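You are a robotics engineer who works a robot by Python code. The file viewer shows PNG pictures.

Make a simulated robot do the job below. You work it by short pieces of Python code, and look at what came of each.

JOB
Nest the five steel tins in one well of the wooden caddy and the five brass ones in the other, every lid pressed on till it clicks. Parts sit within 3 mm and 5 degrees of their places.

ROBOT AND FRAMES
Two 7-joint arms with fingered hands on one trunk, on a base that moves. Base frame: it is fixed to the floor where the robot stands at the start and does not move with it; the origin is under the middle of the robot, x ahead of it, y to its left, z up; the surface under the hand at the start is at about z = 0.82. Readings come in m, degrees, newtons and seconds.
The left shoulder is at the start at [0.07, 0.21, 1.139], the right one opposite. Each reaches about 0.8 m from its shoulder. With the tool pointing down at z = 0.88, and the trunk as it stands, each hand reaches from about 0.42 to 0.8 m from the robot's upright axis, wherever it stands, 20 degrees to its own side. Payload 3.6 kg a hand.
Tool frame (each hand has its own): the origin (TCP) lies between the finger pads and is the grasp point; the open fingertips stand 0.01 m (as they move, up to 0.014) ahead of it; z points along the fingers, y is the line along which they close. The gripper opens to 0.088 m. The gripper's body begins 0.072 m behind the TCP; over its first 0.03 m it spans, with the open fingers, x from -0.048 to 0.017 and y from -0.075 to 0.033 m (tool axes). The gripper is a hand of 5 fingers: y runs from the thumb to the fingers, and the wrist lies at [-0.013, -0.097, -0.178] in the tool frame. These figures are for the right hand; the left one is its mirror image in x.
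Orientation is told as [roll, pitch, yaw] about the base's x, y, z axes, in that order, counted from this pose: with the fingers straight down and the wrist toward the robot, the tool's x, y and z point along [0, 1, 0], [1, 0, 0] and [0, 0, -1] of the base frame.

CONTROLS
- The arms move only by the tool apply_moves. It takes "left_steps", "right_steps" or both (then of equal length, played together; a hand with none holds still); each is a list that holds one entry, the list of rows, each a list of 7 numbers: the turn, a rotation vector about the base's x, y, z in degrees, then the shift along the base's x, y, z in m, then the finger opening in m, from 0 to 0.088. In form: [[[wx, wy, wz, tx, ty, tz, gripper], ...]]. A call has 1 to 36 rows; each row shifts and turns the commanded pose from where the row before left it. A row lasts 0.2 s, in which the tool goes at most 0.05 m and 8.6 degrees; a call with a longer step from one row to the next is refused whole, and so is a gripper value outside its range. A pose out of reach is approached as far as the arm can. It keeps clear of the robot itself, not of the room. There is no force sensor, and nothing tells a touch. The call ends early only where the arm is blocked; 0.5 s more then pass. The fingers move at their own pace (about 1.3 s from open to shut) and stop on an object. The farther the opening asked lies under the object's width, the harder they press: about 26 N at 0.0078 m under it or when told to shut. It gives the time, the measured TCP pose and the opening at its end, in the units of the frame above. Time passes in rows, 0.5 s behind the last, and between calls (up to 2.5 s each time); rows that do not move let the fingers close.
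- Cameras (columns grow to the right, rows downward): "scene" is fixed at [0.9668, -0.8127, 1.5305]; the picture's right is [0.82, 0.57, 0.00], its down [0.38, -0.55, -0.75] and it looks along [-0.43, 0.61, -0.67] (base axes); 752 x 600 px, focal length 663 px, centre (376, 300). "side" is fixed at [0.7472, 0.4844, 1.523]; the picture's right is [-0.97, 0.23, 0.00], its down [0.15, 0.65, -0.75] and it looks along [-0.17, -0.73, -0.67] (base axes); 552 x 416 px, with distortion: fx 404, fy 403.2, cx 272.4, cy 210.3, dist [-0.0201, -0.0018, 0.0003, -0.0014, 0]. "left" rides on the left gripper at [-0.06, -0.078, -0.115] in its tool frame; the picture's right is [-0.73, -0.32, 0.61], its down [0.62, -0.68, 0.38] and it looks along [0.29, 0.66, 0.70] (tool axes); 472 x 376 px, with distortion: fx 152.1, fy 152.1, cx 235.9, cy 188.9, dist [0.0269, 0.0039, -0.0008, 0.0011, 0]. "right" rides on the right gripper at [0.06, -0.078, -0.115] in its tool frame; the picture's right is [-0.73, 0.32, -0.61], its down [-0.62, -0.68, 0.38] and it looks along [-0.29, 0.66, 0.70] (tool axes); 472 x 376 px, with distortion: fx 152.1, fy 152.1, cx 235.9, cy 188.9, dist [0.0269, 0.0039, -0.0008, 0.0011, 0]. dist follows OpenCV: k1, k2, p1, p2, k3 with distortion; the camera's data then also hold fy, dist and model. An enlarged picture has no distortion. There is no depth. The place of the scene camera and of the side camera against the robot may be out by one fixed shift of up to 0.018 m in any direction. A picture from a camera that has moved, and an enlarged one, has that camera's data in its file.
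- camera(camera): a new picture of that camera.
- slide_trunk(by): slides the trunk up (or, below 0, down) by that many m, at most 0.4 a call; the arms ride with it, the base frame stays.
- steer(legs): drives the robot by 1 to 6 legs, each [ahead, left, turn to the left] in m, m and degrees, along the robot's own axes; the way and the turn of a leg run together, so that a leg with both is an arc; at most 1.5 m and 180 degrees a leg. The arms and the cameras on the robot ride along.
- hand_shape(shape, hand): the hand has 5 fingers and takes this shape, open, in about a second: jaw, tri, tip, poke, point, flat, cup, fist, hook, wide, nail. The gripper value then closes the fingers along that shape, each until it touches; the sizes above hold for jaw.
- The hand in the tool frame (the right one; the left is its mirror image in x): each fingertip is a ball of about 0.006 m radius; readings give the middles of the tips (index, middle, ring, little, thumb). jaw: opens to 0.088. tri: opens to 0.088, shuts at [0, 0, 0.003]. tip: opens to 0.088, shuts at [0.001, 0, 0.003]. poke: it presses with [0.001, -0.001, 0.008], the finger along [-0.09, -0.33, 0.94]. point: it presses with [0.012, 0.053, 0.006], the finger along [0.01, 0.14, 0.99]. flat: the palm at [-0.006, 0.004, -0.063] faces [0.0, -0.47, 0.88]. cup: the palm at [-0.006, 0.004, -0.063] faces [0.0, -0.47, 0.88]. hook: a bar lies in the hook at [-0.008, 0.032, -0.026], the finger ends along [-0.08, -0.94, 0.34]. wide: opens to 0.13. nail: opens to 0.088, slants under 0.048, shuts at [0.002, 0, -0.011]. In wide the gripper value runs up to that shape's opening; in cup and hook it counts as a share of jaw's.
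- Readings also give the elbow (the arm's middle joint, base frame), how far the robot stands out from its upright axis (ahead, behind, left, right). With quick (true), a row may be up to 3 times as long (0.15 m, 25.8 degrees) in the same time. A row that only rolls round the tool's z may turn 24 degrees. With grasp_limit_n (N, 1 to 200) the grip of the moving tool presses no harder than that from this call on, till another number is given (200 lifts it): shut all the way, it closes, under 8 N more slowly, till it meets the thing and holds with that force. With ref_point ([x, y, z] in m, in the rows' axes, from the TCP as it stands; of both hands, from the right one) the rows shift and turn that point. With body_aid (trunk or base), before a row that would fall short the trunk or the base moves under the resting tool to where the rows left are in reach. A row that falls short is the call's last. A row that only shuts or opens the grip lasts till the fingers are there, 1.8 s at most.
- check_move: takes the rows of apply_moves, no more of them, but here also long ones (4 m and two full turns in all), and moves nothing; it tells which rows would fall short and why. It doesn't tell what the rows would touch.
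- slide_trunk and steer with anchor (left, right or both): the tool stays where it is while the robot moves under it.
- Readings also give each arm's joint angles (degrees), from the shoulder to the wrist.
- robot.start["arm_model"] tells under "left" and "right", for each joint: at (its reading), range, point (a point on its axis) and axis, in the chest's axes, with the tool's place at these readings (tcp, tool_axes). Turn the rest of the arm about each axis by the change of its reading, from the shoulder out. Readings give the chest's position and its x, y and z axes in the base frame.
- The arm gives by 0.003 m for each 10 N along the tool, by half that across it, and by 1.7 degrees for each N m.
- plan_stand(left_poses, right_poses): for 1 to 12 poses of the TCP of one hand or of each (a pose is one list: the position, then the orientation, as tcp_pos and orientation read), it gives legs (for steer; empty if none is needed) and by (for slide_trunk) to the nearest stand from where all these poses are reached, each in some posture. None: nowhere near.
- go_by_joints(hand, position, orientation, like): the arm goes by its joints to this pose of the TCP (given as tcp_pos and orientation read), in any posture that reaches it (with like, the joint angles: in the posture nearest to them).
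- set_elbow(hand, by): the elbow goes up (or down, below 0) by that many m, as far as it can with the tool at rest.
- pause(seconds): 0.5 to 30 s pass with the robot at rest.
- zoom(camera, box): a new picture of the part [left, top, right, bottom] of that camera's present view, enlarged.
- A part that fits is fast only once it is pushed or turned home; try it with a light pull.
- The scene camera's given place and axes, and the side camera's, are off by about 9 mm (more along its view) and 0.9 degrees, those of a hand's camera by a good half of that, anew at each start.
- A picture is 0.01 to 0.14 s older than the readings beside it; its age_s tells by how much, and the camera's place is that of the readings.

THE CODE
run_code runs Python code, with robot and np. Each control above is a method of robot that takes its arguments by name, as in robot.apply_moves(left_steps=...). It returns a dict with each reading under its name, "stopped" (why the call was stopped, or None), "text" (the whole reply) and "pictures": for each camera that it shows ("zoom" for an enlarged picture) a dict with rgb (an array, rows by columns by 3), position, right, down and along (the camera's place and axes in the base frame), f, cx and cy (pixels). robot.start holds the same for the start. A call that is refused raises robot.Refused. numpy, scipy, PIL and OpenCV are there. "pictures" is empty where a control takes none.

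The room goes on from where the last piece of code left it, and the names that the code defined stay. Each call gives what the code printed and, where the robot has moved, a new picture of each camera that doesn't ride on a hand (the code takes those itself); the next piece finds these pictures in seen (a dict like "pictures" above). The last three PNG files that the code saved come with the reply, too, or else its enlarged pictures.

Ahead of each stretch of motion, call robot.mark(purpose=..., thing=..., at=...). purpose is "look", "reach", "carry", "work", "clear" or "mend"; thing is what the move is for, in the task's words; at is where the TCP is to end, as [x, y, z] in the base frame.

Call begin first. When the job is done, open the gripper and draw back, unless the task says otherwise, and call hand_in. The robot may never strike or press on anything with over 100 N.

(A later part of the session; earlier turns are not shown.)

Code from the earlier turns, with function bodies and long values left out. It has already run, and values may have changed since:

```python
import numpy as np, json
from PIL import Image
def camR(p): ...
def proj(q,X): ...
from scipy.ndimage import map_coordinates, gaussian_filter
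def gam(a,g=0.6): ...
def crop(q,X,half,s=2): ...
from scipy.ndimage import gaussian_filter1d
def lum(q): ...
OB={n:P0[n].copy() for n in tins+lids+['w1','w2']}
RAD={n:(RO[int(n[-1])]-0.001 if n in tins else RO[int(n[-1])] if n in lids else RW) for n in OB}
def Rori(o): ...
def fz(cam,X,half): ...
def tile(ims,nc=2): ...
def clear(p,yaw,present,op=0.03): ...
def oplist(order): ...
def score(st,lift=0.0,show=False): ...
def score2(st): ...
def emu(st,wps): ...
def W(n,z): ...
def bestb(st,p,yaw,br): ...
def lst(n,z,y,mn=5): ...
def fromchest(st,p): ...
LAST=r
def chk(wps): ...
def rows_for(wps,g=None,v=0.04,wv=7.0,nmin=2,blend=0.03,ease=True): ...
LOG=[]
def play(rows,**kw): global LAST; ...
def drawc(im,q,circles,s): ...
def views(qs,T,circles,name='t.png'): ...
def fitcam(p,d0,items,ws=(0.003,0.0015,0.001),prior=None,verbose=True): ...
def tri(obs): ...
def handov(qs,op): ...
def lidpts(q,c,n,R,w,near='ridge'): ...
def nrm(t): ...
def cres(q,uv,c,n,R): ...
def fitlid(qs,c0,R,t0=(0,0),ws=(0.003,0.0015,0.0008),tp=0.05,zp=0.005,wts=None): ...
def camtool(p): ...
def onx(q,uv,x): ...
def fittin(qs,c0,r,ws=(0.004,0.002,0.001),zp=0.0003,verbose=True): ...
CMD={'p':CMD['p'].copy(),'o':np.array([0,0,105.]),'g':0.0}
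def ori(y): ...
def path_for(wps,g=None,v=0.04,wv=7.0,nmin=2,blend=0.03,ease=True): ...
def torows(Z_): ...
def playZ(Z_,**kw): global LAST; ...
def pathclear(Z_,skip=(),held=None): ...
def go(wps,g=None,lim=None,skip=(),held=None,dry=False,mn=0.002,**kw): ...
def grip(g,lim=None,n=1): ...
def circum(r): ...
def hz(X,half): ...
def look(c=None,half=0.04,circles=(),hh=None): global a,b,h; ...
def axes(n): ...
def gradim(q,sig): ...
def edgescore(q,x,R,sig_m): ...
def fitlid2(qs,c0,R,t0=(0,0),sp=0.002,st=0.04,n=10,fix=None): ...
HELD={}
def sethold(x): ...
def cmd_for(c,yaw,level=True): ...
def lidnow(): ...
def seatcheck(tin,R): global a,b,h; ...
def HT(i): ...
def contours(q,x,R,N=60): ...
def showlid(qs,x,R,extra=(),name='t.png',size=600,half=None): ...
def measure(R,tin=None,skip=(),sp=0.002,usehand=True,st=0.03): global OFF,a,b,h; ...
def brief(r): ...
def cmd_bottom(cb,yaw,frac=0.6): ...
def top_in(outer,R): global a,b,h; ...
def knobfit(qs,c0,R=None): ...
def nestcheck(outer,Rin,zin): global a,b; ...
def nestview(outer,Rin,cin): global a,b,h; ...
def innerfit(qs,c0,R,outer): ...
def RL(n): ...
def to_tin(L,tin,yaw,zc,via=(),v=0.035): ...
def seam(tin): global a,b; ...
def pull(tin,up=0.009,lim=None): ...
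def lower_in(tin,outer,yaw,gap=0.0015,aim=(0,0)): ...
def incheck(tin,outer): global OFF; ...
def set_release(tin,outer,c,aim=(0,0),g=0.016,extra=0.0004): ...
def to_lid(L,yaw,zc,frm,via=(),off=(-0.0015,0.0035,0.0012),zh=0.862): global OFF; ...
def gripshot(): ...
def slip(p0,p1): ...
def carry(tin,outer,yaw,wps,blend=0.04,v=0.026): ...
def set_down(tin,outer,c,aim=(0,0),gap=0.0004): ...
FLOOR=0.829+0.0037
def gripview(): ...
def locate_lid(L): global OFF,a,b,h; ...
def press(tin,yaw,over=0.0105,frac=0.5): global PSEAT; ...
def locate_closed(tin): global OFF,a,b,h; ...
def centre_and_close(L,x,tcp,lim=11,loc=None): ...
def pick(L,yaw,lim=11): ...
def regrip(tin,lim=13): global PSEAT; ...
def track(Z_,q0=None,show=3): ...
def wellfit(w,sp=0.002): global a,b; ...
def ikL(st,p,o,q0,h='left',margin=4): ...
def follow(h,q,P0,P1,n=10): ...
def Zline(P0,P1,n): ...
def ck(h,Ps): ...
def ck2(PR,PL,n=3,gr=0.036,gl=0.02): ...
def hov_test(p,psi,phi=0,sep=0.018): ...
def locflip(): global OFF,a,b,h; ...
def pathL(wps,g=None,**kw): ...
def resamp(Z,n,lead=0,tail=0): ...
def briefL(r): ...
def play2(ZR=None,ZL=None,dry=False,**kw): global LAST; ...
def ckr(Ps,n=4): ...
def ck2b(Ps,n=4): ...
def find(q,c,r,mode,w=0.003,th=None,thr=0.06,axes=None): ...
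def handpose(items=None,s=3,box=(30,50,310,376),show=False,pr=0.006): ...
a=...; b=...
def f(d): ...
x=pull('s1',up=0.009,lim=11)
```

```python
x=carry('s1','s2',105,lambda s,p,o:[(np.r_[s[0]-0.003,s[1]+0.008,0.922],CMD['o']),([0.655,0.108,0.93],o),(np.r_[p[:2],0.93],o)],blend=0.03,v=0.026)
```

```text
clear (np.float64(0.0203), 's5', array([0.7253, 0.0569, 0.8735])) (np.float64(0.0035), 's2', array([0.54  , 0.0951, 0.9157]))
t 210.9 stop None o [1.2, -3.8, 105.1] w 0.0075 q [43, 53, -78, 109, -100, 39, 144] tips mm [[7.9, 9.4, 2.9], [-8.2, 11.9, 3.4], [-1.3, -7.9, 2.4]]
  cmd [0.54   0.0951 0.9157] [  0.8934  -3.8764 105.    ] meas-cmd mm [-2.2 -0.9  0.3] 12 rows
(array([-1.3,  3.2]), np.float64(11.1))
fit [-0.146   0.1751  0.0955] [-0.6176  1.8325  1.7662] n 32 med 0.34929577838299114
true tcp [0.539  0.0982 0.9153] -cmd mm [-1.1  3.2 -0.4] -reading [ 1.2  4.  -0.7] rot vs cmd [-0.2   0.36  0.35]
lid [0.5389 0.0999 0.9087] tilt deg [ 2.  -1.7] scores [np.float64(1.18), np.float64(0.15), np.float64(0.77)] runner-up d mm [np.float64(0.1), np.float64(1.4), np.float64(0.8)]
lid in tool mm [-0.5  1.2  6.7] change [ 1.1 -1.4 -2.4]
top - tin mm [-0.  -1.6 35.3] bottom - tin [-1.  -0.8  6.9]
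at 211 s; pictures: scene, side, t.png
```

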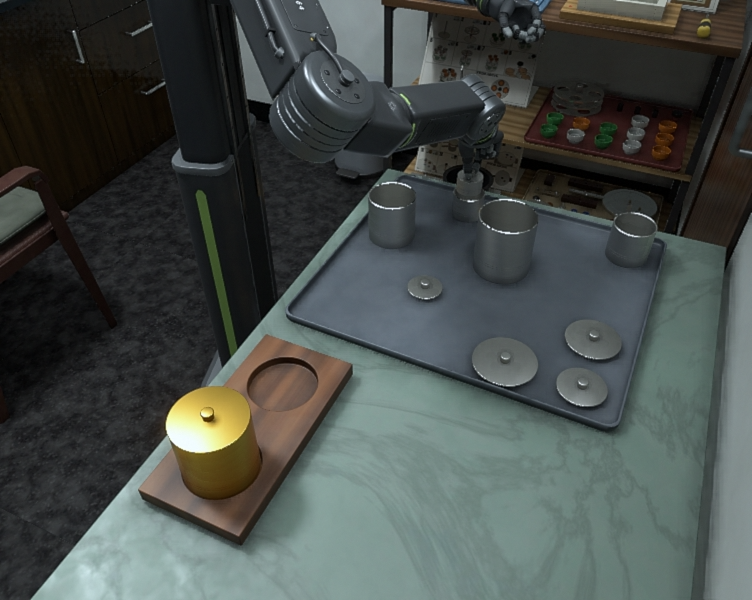

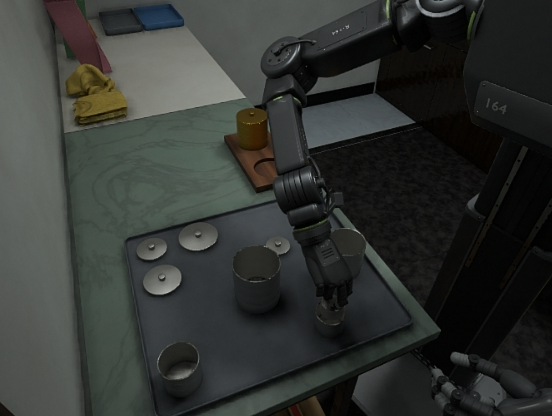

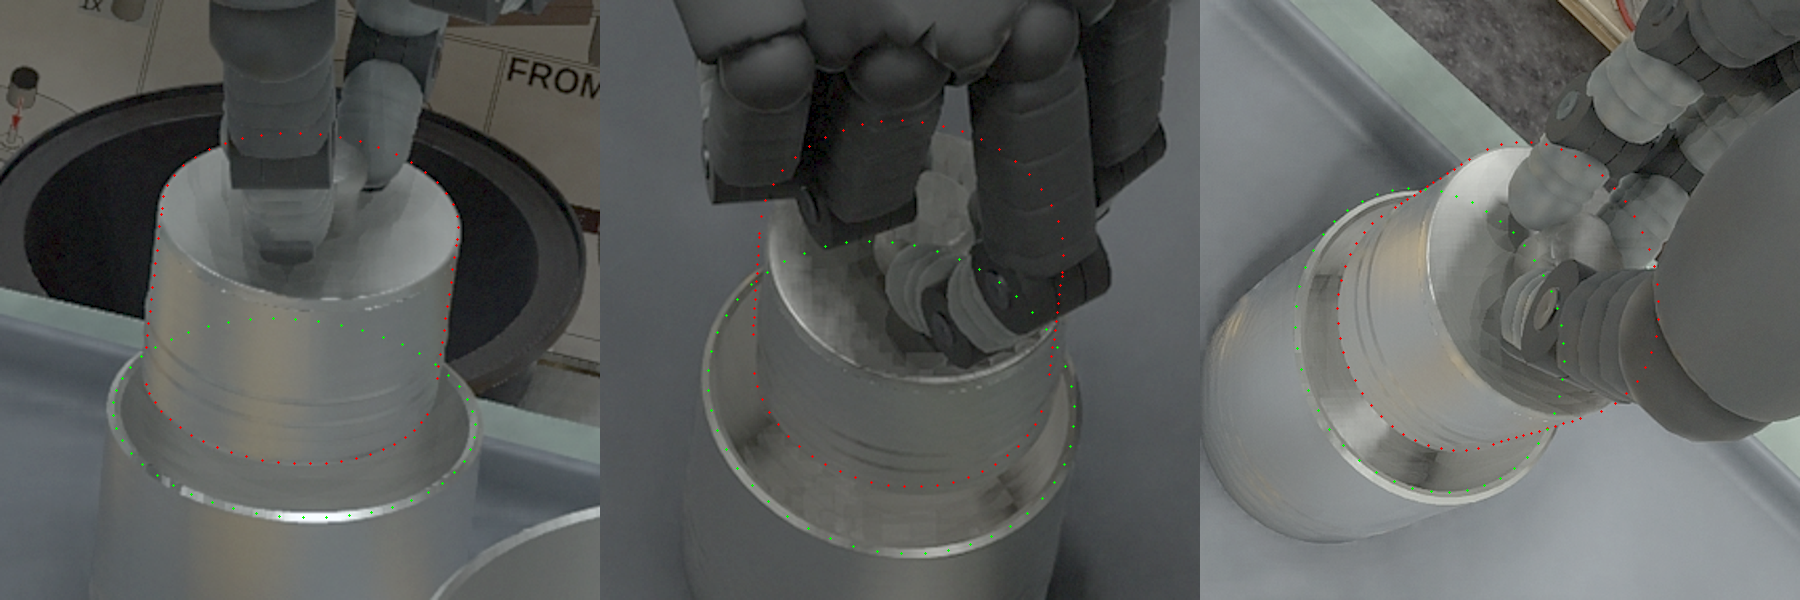

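```python
HELD['c']=np.array([-0.0014,0.0024,0.0092]); HELD['n']=Rori(CMD['o']).T@np.array([0,0,1.])
tcp,Rt,qh=handpose(show=False,pr=0.004); OFF=tcp-CMD['p']; x0=lidnow(); print('predicted',np.round((x0[:3]-OB['s2'])*1000,1))
R=RL('s1'); cc=x0[:3]-[0,0,0.014]; a=fz('scene',cc,0.045); b=fz('side',cc,0.045); h=hz(cc,0.062)
x2=fitlid2([a,b],x0[:3],R,sp=0.002,st=0.015,n=8); print('fixed only',np.round((x2[:3]-OB['s2'])*1000,1))
x=fitlid2([a,b,h],x0[:3],R,sp=0.002,st=0.015,n=8); print('all',np.round((x[:3]-OB['s2'])*1000,1)); sethold(x); print(np.round(HELD['c']*1000,1))
showlid([a,b,h],x,R,[(OB['s2'],RAD['s2'])],half=0.036)
```

```text
fit [-1.0639 -1.769   0.6401] [-6.4224  2.4486  0.259 ] n 79 med 0.3920932473894239
true tcp [0.5379 0.0984 0.9141] -cmd mm [-2.2  3.3 -1.6] -reading [ 0.1  4.2 -1.9] rot vs cmd [ 1.83 -0.53  0.43]
predicted [-0.7  0.1 31.7]
lid [0.5381 0.1015 0.9082] tilt deg [0.5 0.3] scores [np.float64(1.17), np.float64(0.42)] runner-up d mm [np.float64(0.0), np.float64(0.1), np.float64(0.1)]
fixed only [-0.9 -0.1 34.7]
lid [0.538  0.1016 0.9082] tilt deg [ 0.6 -0.2] scores [np.float64(1.16), np.float64(0.42), np.float64(0.56)] runner-up d mm [np.float64(0.2), np.float64(0.2), np.float64(0.2)]
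all [-0.9  0.  34.7]
[-1.1  2.6  6.1]
at 211 s; pictures: t.png
```

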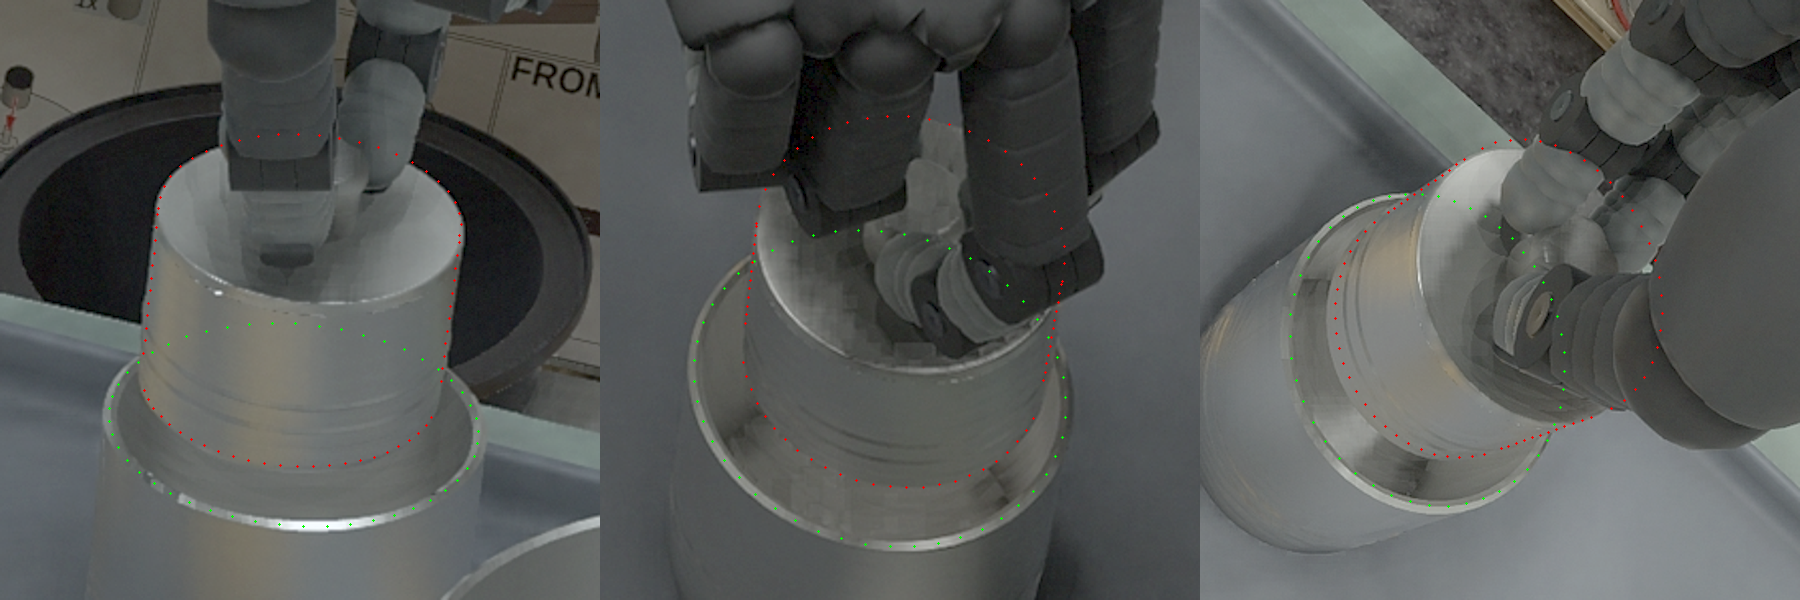

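```python
HELD['c']=np.array([-0.0014,0.0024,0.0092]); R_=Rori(CMD['o']); HELD['n']=R_.T@nrm(x2[3:]); OFF=x2[:3]-R_@HELD['c']-CMD['p']; print(OFF*1000)
p,o=cmd_bottom(np.r_[OB['s2'][:2],FLOOR+0.0022],105,frac=0.5)
go([(np.r_[p[:2],CMD['p'][2]-0.005],o),(p,o)],v=0.011,blend=0.003,skip=['s2'])
tcp,Rt,qh=handpose({'s2'},pr=0.001); OFF0=OFF.copy(); OFF=tcp-CMD['p']; print('pred',np.round((lidnow()[:3]-OB['s2'])*1000,1))
nestview('s2',RL('s1'),lidnow()[:3])
c=innerfit([a,b,h],lidnow()[:3],RL('s1'),'s2'); print('over floor mm',round((c[2]-HT(1)-FLOOR)*1000,1))
```

```text
[-2.3834  3.2023  1.5007]
clear (np.float64(0.0457), 's5', array([0.541 , 0.0952, 0.8708])) 
t 212.7 stop None o [0.8, -4.0, 105.1] w 0.0067 q [40, 50, -79, 102, -99, 35, 138] tips mm [[7.3, 7.7, 3.4], [-6.5, 13.1, 4.3], [-1.5, -8.1, 2.4]]
  cmd [0.541  0.0952 0.8708] [  0.6082  -3.9612 105.    ] meas-cmd mm [-2.8  1.1  2.1] 7 rows
fit [0.0027 0.0004 0.0025] [ 0.845  -0.679  -0.1133] n 56 med 0.26366235419022266
true tcp [0.5386 0.099  0.8732] -cmd mm [-2.4  3.8  2.4] -reading [0.4 2.7 0.3] rot vs cmd [-0.01  0.19  0.11]
pred [ 0.1  0.7 -9.3]
tin [0.539  0.1016 0.8734] inl 90 / 127
outer moved [ 0.  0. -0.]
inner(model) - outer [ 0.1  0.7 -9.3]
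inner - outer mm [-0.4 -0.2 -7.9] [np.float64(0.13), np.float64(0.14), np.float64(0.19)]
over floor mm 4.5
at 213 s; pictures: scene, side, t.png
```

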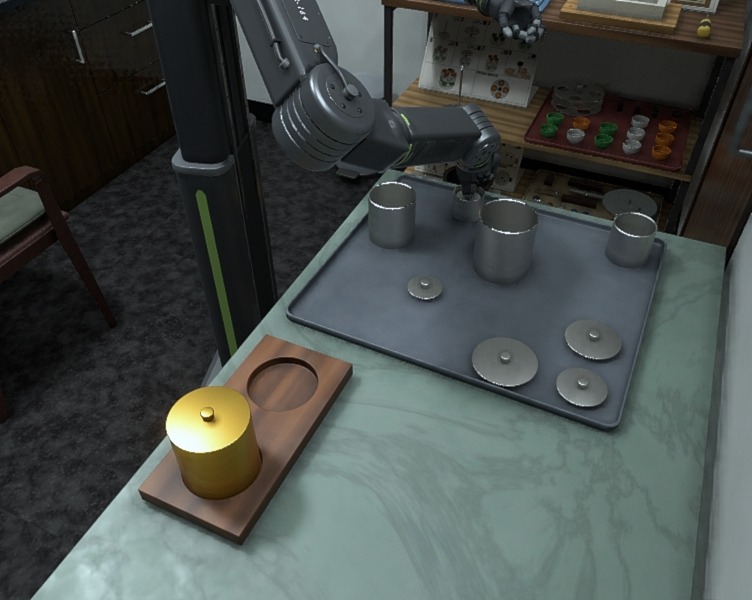

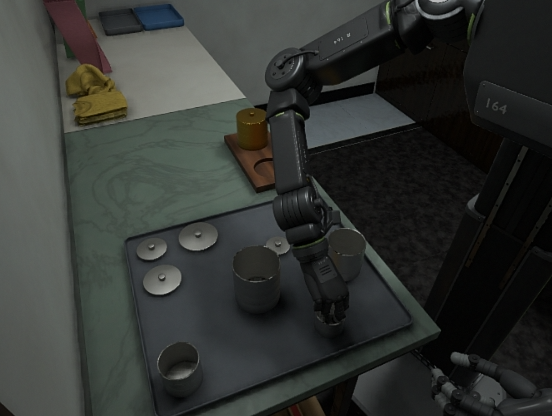

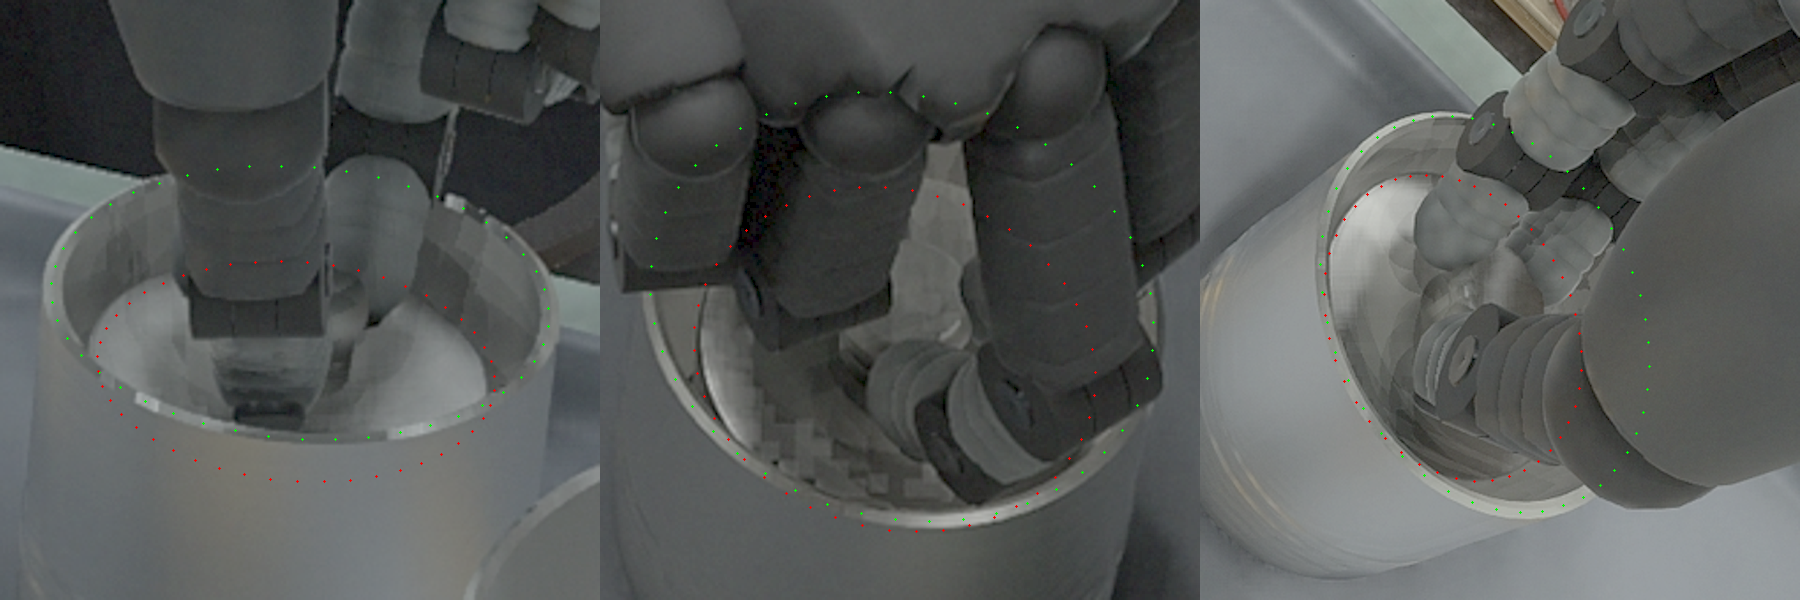

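```python
for c_,r_ in LOG:
    if np.linalg.norm(c_['p'][:2]-OB['b2'][:2])<0.012 and c_['p'][2]<0.93 and r_['time']<100: print(r_['time'],np.round(c_['p'],4),np.round(c_['o'],1),c_['g'],np.round((np.array(r_['right_tcp_pos'])-c_['p'])*1000,1),(np.array(r_['right_fingertips'])[[0,1,4]]*1000).round(1).tolist())
print(circum(LAST))
K=CMD['p']+OFF+Rori(CMD['o'])@np.array([-0.007,0.022,-0.008])
q1=fz('side',K,0.02); q2=fz('scene',K,0.02); G=gripshot()
lc=robot.camera(camera='left')['pictures']['left']; ql=dict(lc,R=camR(lc),C=np.array(lc['position'])); u,v=proj(ql,K); print(u,v)
q3=robot.zoom(camera='left',box=[int(u-39),int(v-31),int(u+39),int(v+31)])['pictures']['zoom']
Image.fromarray(tile([gam(crop(q1,K,110,2),0.5),gam(crop(q2,K,110,2),0.5),gam(q3['rgb'],0.7),gam(G['rgb'],0.6)],4)).save('t.png')
```

```text
41.5 [ 0.5567 -0.0199  0.9169] [  0.5  -3.9 105. ] 0.0 [ 0.6 -1.4 -1.3] [[7.6, 6.4, 3.2], [-8.3, 11.5, 2.7], [0.9, -10.4, 2.9]]
43.4 [ 0.5559 -0.0191  0.8693] [ -1.9  -2.4 105. ] 0.0 [ 0.8 -2.1 -0.2] [[7.6, 6.4, 3.2], [-8.3, 11.5, 2.7], [0.9, -10.4, 2.9]]
44.8 [ 0.5559 -0.0191  0.8693] [ -1.9  -2.4 105. ] 0.013 [ 1.4 -1.6  1.7] [[8.4, 10.5, 2.5], [-8.2, 12.0, 3.4], [0.5, -11.2, 2.1]]
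50.6 [ 0.5561 -0.0199  0.8875] [  0.   -2.5 105. ] 0.018 [-1.9  2.  -1. ] [[7.4, 15.0, 2.7], [-7.2, 15.1, 2.9], [0.5, -15.6, 2.7]]
51.7 [ 0.5583 -0.0219  0.8707] [  0.   -2.5 105. ] 0.016 [-0.6 -0.9  2.5] [[7.6, 14.1, 3.4], [-7.0, 13.7, 3.0], [-0.1, -13.9, 2.7]]
53.2 [ 0.5583 -0.0219  0.8707] [  0.   -2.5 105. ] 0.0 [-1.4 -0.1  1.4] [[7.6, 9.2, 3.5], [-7.2, 9.4, 3.0], [-0.7, -9.6, 1.9]]
54.6 [ 0.5581 -0.0193  0.8732] [  0.   -2.5 105. ] 0.0 [ 0.6 -0.2 -0.2] [[7.6, 9.2, 3.5], [-7.2, 9.4, 3.0], [-0.7, -9.6, 1.9]]
55.4 [ 0.5581 -0.0193  0.8732] [  0.   -2.5 105. ] 0.013 [ 0.4 -0.4  0.1] [[7.2, 11.4, 3.7], [-8.3, 12.7, 2.8], [0.1, -11.3, 2.7]]
64.3 [ 0.5593 -0.02    0.8954] [  0.   -2.5 105. ] 0.0 [ 0.6 -0.4  0.9] [[7.4, 8.3, 3.4], [-6.8, 10.2, 3.0], [0.5, -11.5, 2.8]]
66.6 [ 0.5575 -0.0176  0.8742] [  1.2  -2.5 105. ] 0.0 [-0.4  0.8  9.4] [[7.1, 7.2, 3.9], [-8.2, 9.6, 2.9], [-0.4, -10.8, 2.2]]
68.1 [ 0.5575 -0.0176  0.8937] [  1.2  -2.5 105. ] 0.0 [0.5 1.2 0.1] [[8.4, 7.7, 4.4], [-6.6, 9.5, 3.1], [-0.2, -11.6, 3.3]]
(array([-2.6,  2.8]), np.float64(11.0))
269.71535744159996 300.01724347779844
at 213 s; pictures: t.png
```

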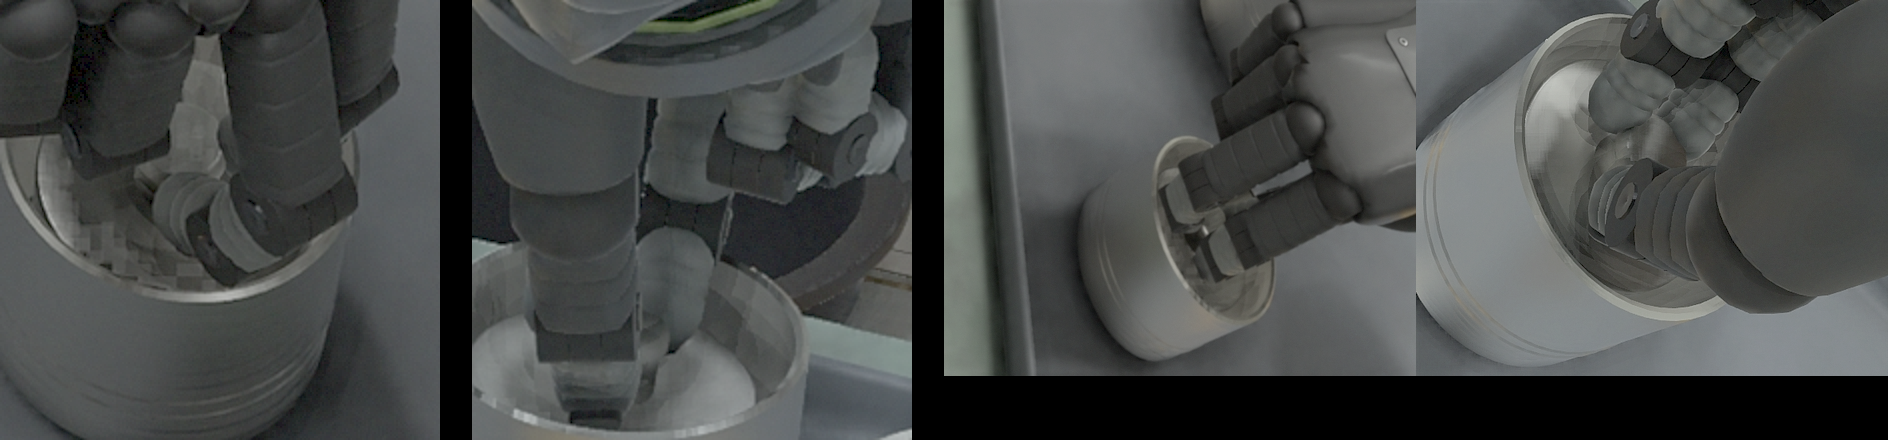

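```python
Z_=path_for([(CMD['p']+[0.0003,-0.0002,-0.0034],CMD['o'])],v=0.002); Zr=np.array([Z_[-1]]*2); Zr[1,6]=0.0135
playZ(np.vstack([Z_,Zr]))
tcp,Rt,qh=handpose({'s2'},pr=0.001); OFF=tcp-CMD['p']
c0=np.r_[OB['s2'][:2],FLOOR+HT(1)]; nestview('s2',RL('s1'),c0); c=innerfit([a,b,h],c0,RL('s1'),'s2'); print('over floor mm',round((c[2]-HT(1)-FLOOR)*1000,1))
```

```text
t 215.1 stop None o [0.7, -4.1, 105.1] w 0.0123 q [39, 50, -79, 101, -99, 35, 136] tips mm [[7.1, 11.9, 1.9], [-6.6, 14.4, 4.7], [-2.2, -11.0, 2.0]]
  cmd [0.5413 0.095  0.8674] [  0.6082  -3.9612 105.    ] meas-cmd mm [-1.7  0.7  1.7] 6 rows
fit [-0.0005  0.0033 -0.0033] [-0.2898  0.9878  0.1778] n 41 med 0.5073578633521755
true tcp [0.5395 0.0983 0.8691] -cmd mm [-1.8  3.4  1.7] -reading [-0.1  2.6 -0. ] rot vs cmd [0.11 0.13 0.11]
tin [0.5391 0.1016 0.8734] inl 33 / 66
outer moved [ 0.1 -0.  -0. ]
inner(model) - outer [ -0.1   0.  -12.3]
inner - outer mm [  1.1  -0.1 -12.4] [np.float64(0.12), np.float64(0.07), np.float64(0.08)]
over floor mm -0.1
at 216 s; pictures: scene, side, t.png
```

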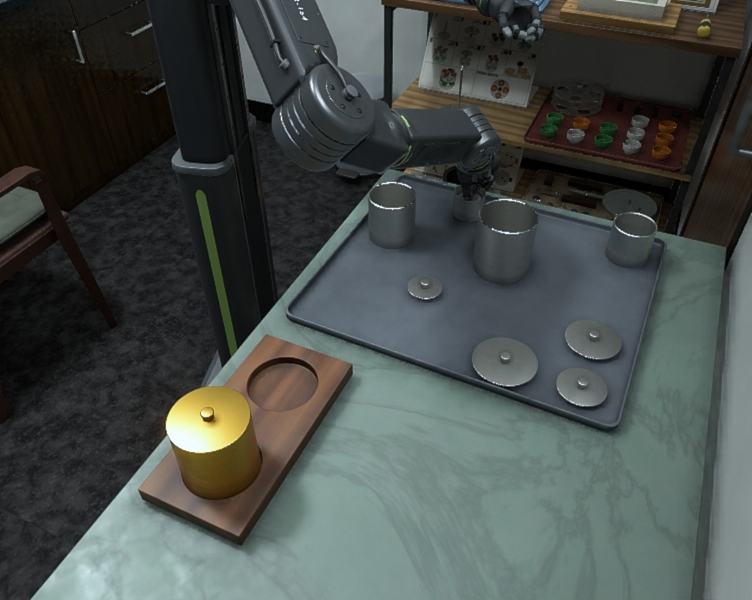

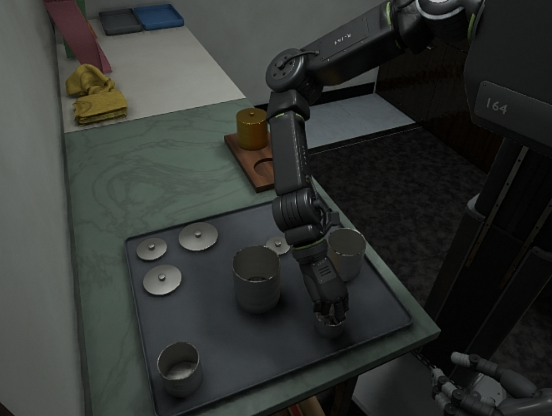

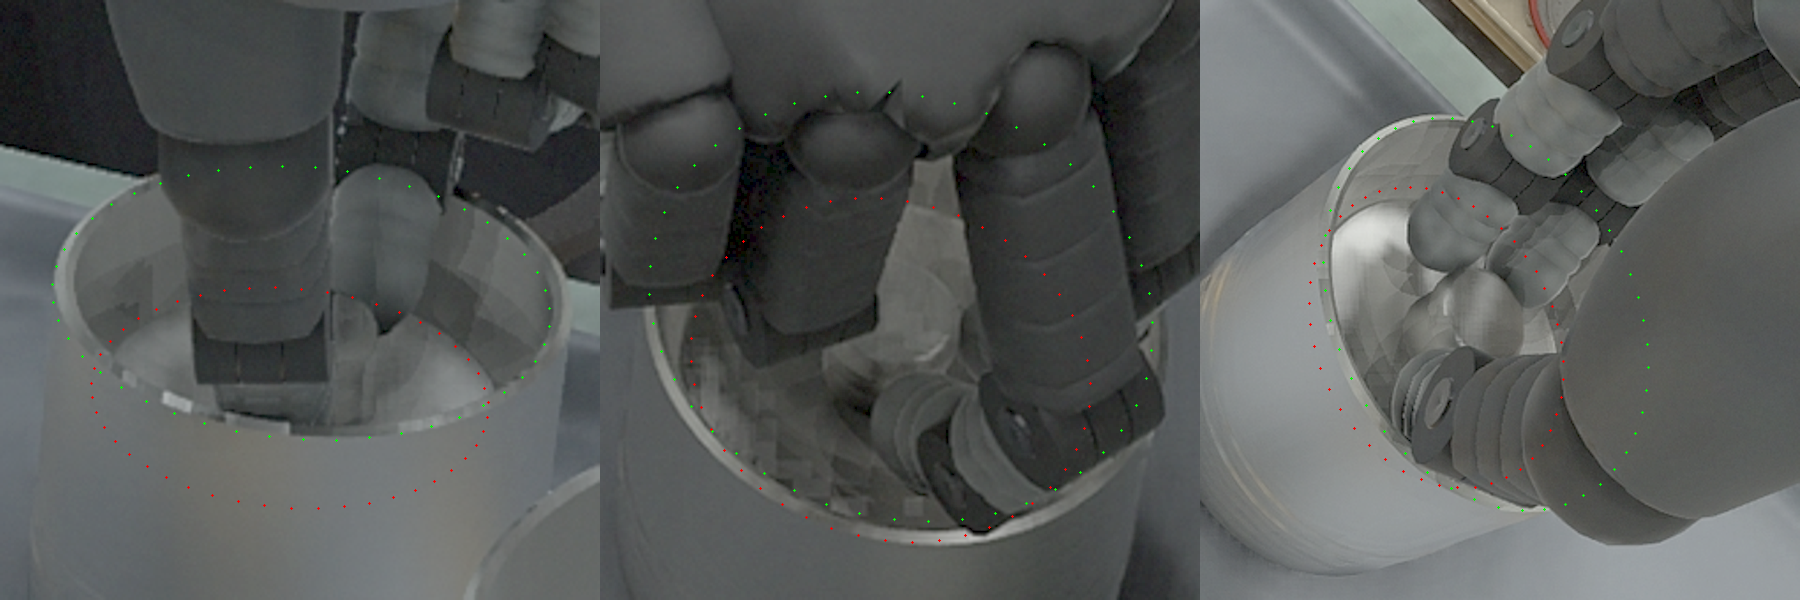

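```python
t=fittin([a,b],OB['s2']+[0.0005,0.0015,0],RAD['s2'],ws=(0.002,0.0012,0.0008),zp=1e-5); print(np.round((t-OB['s2'])*1000,1)); OB['s2']=t
tcp,Rt,qh=handpose({'s2'},pr=0.001); OFF=tcp-CMD['p']
c0=np.r_[OB['s2'][:2],FLOOR+HT(1)]; nestview('s2',RL('s1'),c0); c=innerfit([a,b,h],c0,RL('s1'),'s2'); nestview('s2',RL('s1'),c); print('in tool',np.round((c-tcp)@Rt*1000,1))
```

```text
tin [0.5394 0.1035 0.8734] inl 49 / 74
[ 0.3  2.  -0. ]
fit [-0.0026  0.0013 -0.0032] [ 1.2189 -0.5968  1.3588] n 41 med 0.45292984188223934
true tcp [0.5399 0.1002 0.8692] -cmd mm [-1.4  5.2  1.8] -reading [0.3 4.5 0.1] rot vs cmd [0.11 0.13 0.11]
tin [0.5394 0.1035 0.8734] inl 77 / 116
outer moved [-0.  0. -0.]
inner(model) - outer [  0.   -0.  -12.3]
inner - outer mm [  1.   -2.4 -12.4] [np.float64(0.11), np.float64(0.06), np.float64(0.12)]
tin [0.5394 0.1035 0.8734] inl 76 / 117
outer moved [ 0.  0. -0.]
inner(model) - outer [  1.   -2.4 -12.4]
in tool [-0.8  0.2  8.2]
at 216 s; pictures: t.png
```

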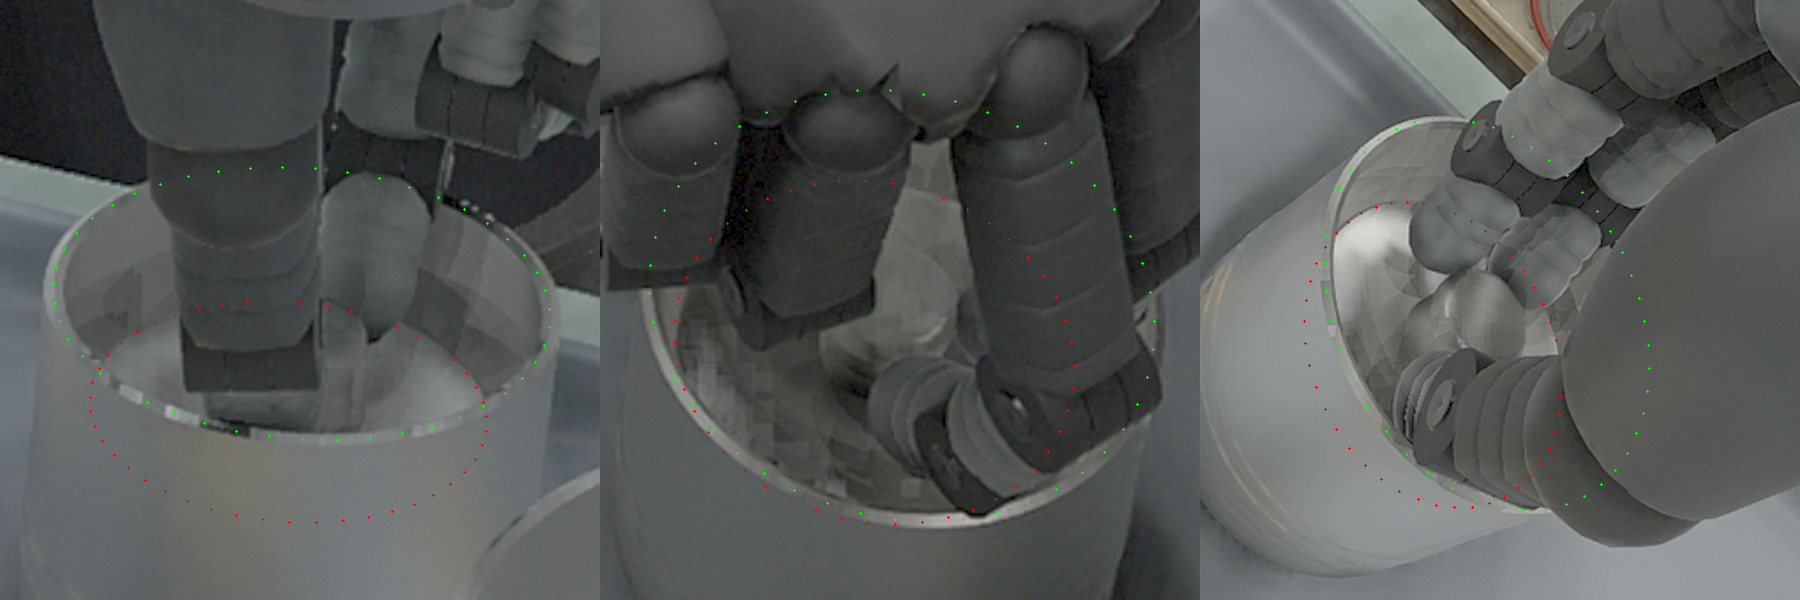

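```python
robot.mark(purpose='mend',thing='centre the smallest steel tin in the second one',at=[float(v) for v in W('s2',0.872)])
o=np.array([0.3,-5.2,105.]); tgt=np.array([-0.0002,0.0008,0.0110]); p=c-Rori(o)@tgt-OFF; print(np.round((p-CMD['p'])*1000,1))
playZ(path_for([(p,o)],v=0.002))
tcp,Rt,qh=handpose({'s2'},pr=0.001); OFF=tcp-CMD['p']
nestview('s2',RL('s1'),c); c=innerfit([a,b,h],c,RL('s1'),'s2'); print('in tool',np.round((c-tcp)@Rt*1000,1))
```

```text
[ 0.8 -0.8  2.7]
t 217.3 stop None o [0.3, -5.0, 105.0] w 0.0165 q [39, 50, -78, 101, -97, 34, 135] tips mm [[6.5, 10.8, 3.0], [-6.3, 17.0, 3.7], [-1.6, -13.0, 2.0]]
  cmd [0.5421 0.0942 0.8702] [  0.3  -5.2 105. ] meas-cmd mm [-1.1  0.4  0.8] 3 rows
fit [-0.0063  0.0093 -0.0107] [-1.0526 -2.094   3.348 ] n 43 med 0.49717494107379906
true tcp [0.5387 0.1024 0.8701] -cmd mm [-3.4  8.3 -0.1] -reading [-2.3  7.8 -0.9] rot vs cmd [-0.2  -0.04  0.  ]
tin [0.5393 0.1031 0.8734] inl 36 / 75
outer moved [-0.1 -0.5  0. ]
inner(model) - outer [  1.1  -1.9 -12.4]
inner - outer mm [  0.8  -4.5 -10. ] [np.float64(0.02), np.float64(0.11), np.float64(0.13)]
in tool [-0.4 -4.7  6.2]
at 217 s; pictures: scene, side, t.png
```

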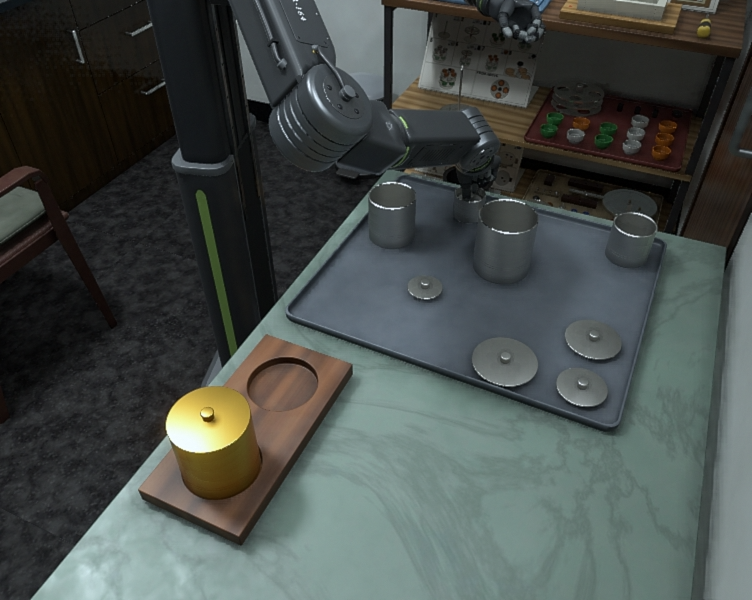

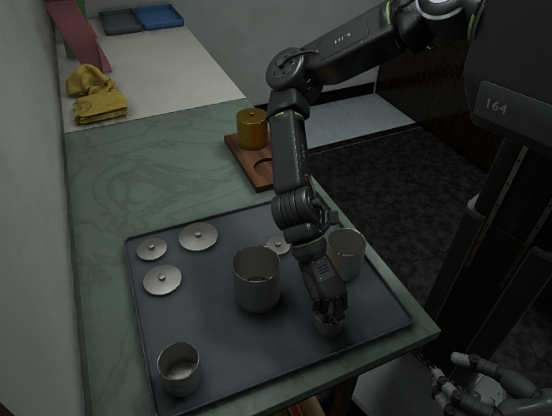

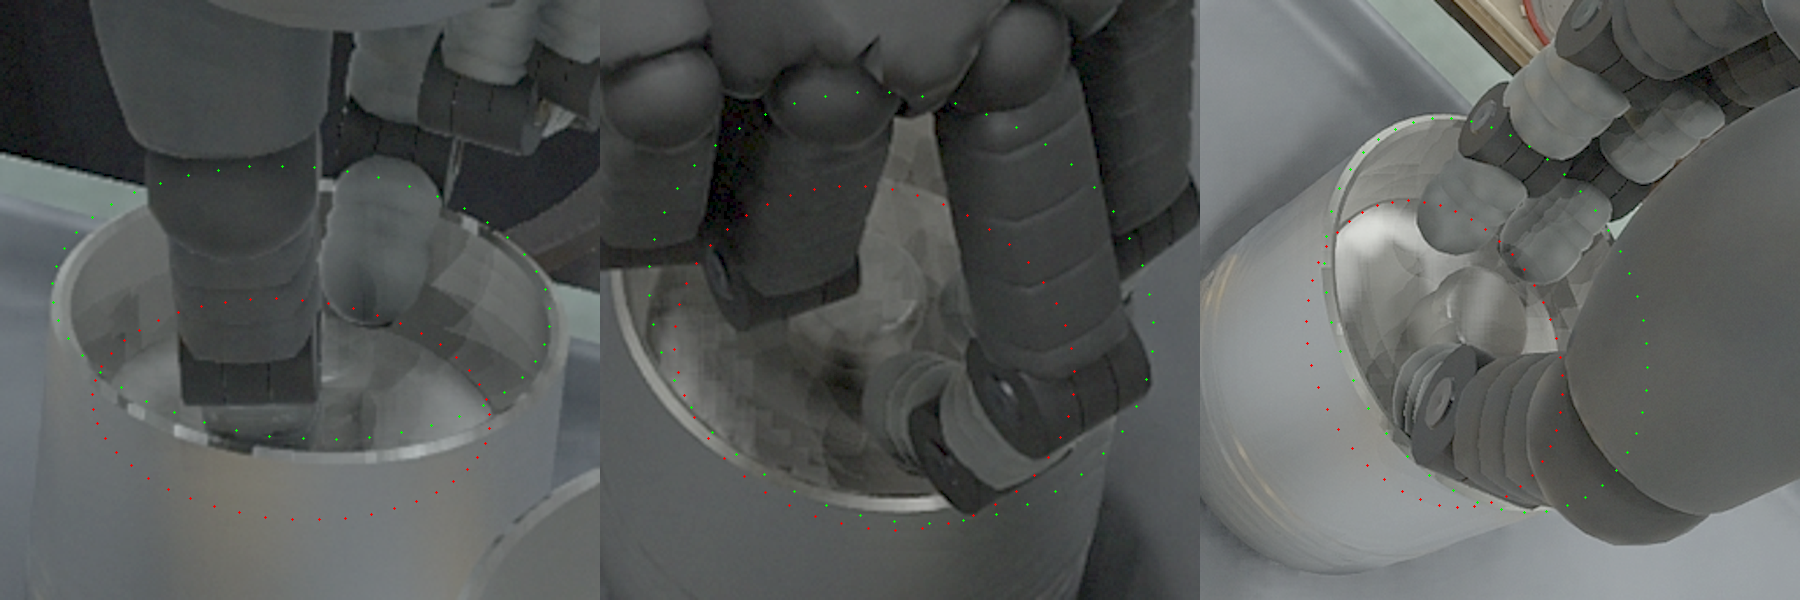

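```python
def fitrim(n,span=0.005,qs=None):
    global a,b
    if qs is None: a=fz('scene',OB[n],RAD[n]*1.5); b=fz('side',OB[n],RAD[n]*1.5); qs=[a,b]
    th=np.linspace(0,2*np.pi,120,endpoint=False); u=np.c_[np.cos(th),np.sin(th),0*th]; G=[]
    Ls=[gaussian_filter1d(gaussian_filter1d(lum(q)[...,:2].mean(-1),1.2,axis=0),1.2,axis=1) for q in qs]
    def sc(c):
        s=0
        for q,L_ in zip(qs,Ls):
            v=[map_coordinates(L_,(proj(q,c+(RAD[n]+dr)*u)-.5).T[::-1],order=1,mode='nearest') for dr in (-0.0017,0,0.0017)]
            s+=np.tanh(np.maximum(v[1]-np.maximum(v[0],v[2]),0)/0.2).mean()
        return s
    g=np.arange(-span,span+1e-6,0.0005); _,dx,dy=max((sc(OB[n]+[dx,dy,0]),dx,dy) for dx in g for dy in g)
    t=fittin(qs,OB[n]+[dx,dy,0],RAD[n],ws=(0.001,0.0007),zp=1e-5); print(n,'moved',np.round((t-OB[n])*1000,1)); OB[n]=t; return t
t=fitrim('s2',0.006)
OFF=np.array(LAST['right_tcp_pos'])-CMD['p']+[0.0003,0.004,0.0001]
tcp,Rt,qh=handpose({'s2'},pr=0.001); OFF=tcp-CMD['p']
c0=np.r_[OB['s2'][:2]+[0.001,-0.002],FLOOR+HT(1)]; nestview('s2',RL('s1'),c0); c=innerfit([a,b,h],c0,RL('s1'),'s2'); nestview('s2',RL('s1'),c); print('in tool',np.round((c-tcp)@Rt*1000,1))
```

```text
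tin [0.5418 0.1004 0.8734] inl 40 / 69
s2 moved [ 2.5 -2.7 -0. ]
fit [-0.005   0.0088 -0.0108] [-0.4961 -0.0212  1.1955] n 43 med 0.391956535737186
true tcp [0.541  0.0993 0.87  ] -cmd mm [-1.   5.1 -0.2] -reading [ 0.   4.7 -1. ] rot vs cmd [-0.2  -0.04  0.  ]
tin [0.5418 0.1003 0.8734] inl 62 / 109
outer moved [ 0.  -0.1 -0. ]
inner(model) - outer [  1.   -1.9 -12.3]
inner - outer mm [  1.   -1.2 -13.2] [np.float64(0.1), np.float64(0.06), np.float64(0.13)]
tin [0.5418 0.1003 0.8734] inl 63 / 110
outer moved [-0.  0. -0.]
inner(model) - outer [  1.   -1.2 -13.2]
in tool [-1.7 -1.5  9.6]
at 217 s; pictures: t.png
```

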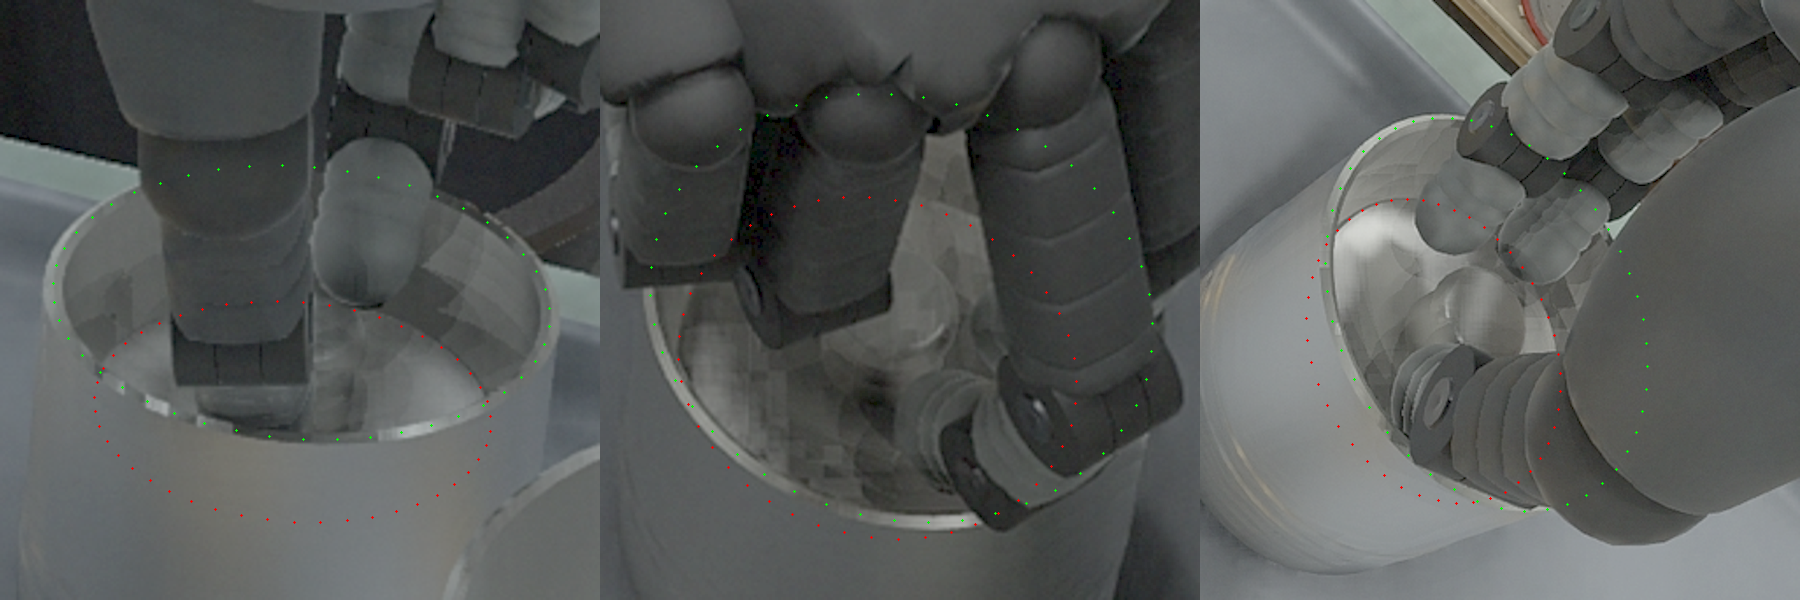

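```python
grip(0.0,lim=9); print(circum(LAST))
t=fitrim('s2',0.006)
tcp,Rt,qh=handpose({'s2'},pr=0.001); OFF=tcp-CMD['p']
c0=tcp+Rt@np.array([-0.001,0.0015,0.0098]); print('pred',np.round((c0-t)*1000,1)); nestview('s2',RL('s1'),c0); c=innerfit([a,b,h],c0,RL('s1'),'s2'); nestview('s2',RL('s1'),c); print('in tool',np.round((c-tcp)@Rt*1000,1))
```

```text
t 218.3 stop None o [0.3, -5.0, 105.0] w 0.0097 q [39, 50, -78, 101, -97, 34, 135] tips mm [[7.3, 7.1, 3.2], [-6.0, 13.7, 3.3], [-0.3, -8.9, 1.7]]
  cmd [0.5421 0.0942 0.8702] [  0.3  -5.2 105. ] meas-cmd mm [-1.1  0.4  0.7] 1 rows
(array([-3.3,  2.4]), np.float64(11.7))
tin [0.5422 0.0996 0.8734] inl 52 / 86
s2 moved [ 0.4 -0.7  0. ]
fit [ 0.0038  0.0064 -0.0011] [ 0.5052 -0.0493 -2.4206] n 50 med 0.25461245644943575
true tcp [0.5411 0.0977 0.8719] -cmd mm [-1.   3.5  1.7] -reading [0.1 3.1 1. ] rot vs cmd [-0.2  -0.05 -0.  ]
pred [ -0.8   0.6 -11.2]
tin [0.5422 0.0995 0.8734] inl 84 / 132
outer moved [-0.1 -0.   0. ]
inner(model) - outer [ -0.8   0.7 -11.2]
inner - outer mm [ -0.    0.8 -13.4] [np.float64(0.09), np.float64(0.05), np.float64(0.08)]
tin [0.5422 0.0995 0.8734] inl 84 / 128
outer moved [-0.  0.  0.]
inner(model) - outer [ -0.    0.7 -13.4]
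in tool [-1.7  1.2 12. ]
at 218 s; pictures: scene, side, t.png
```

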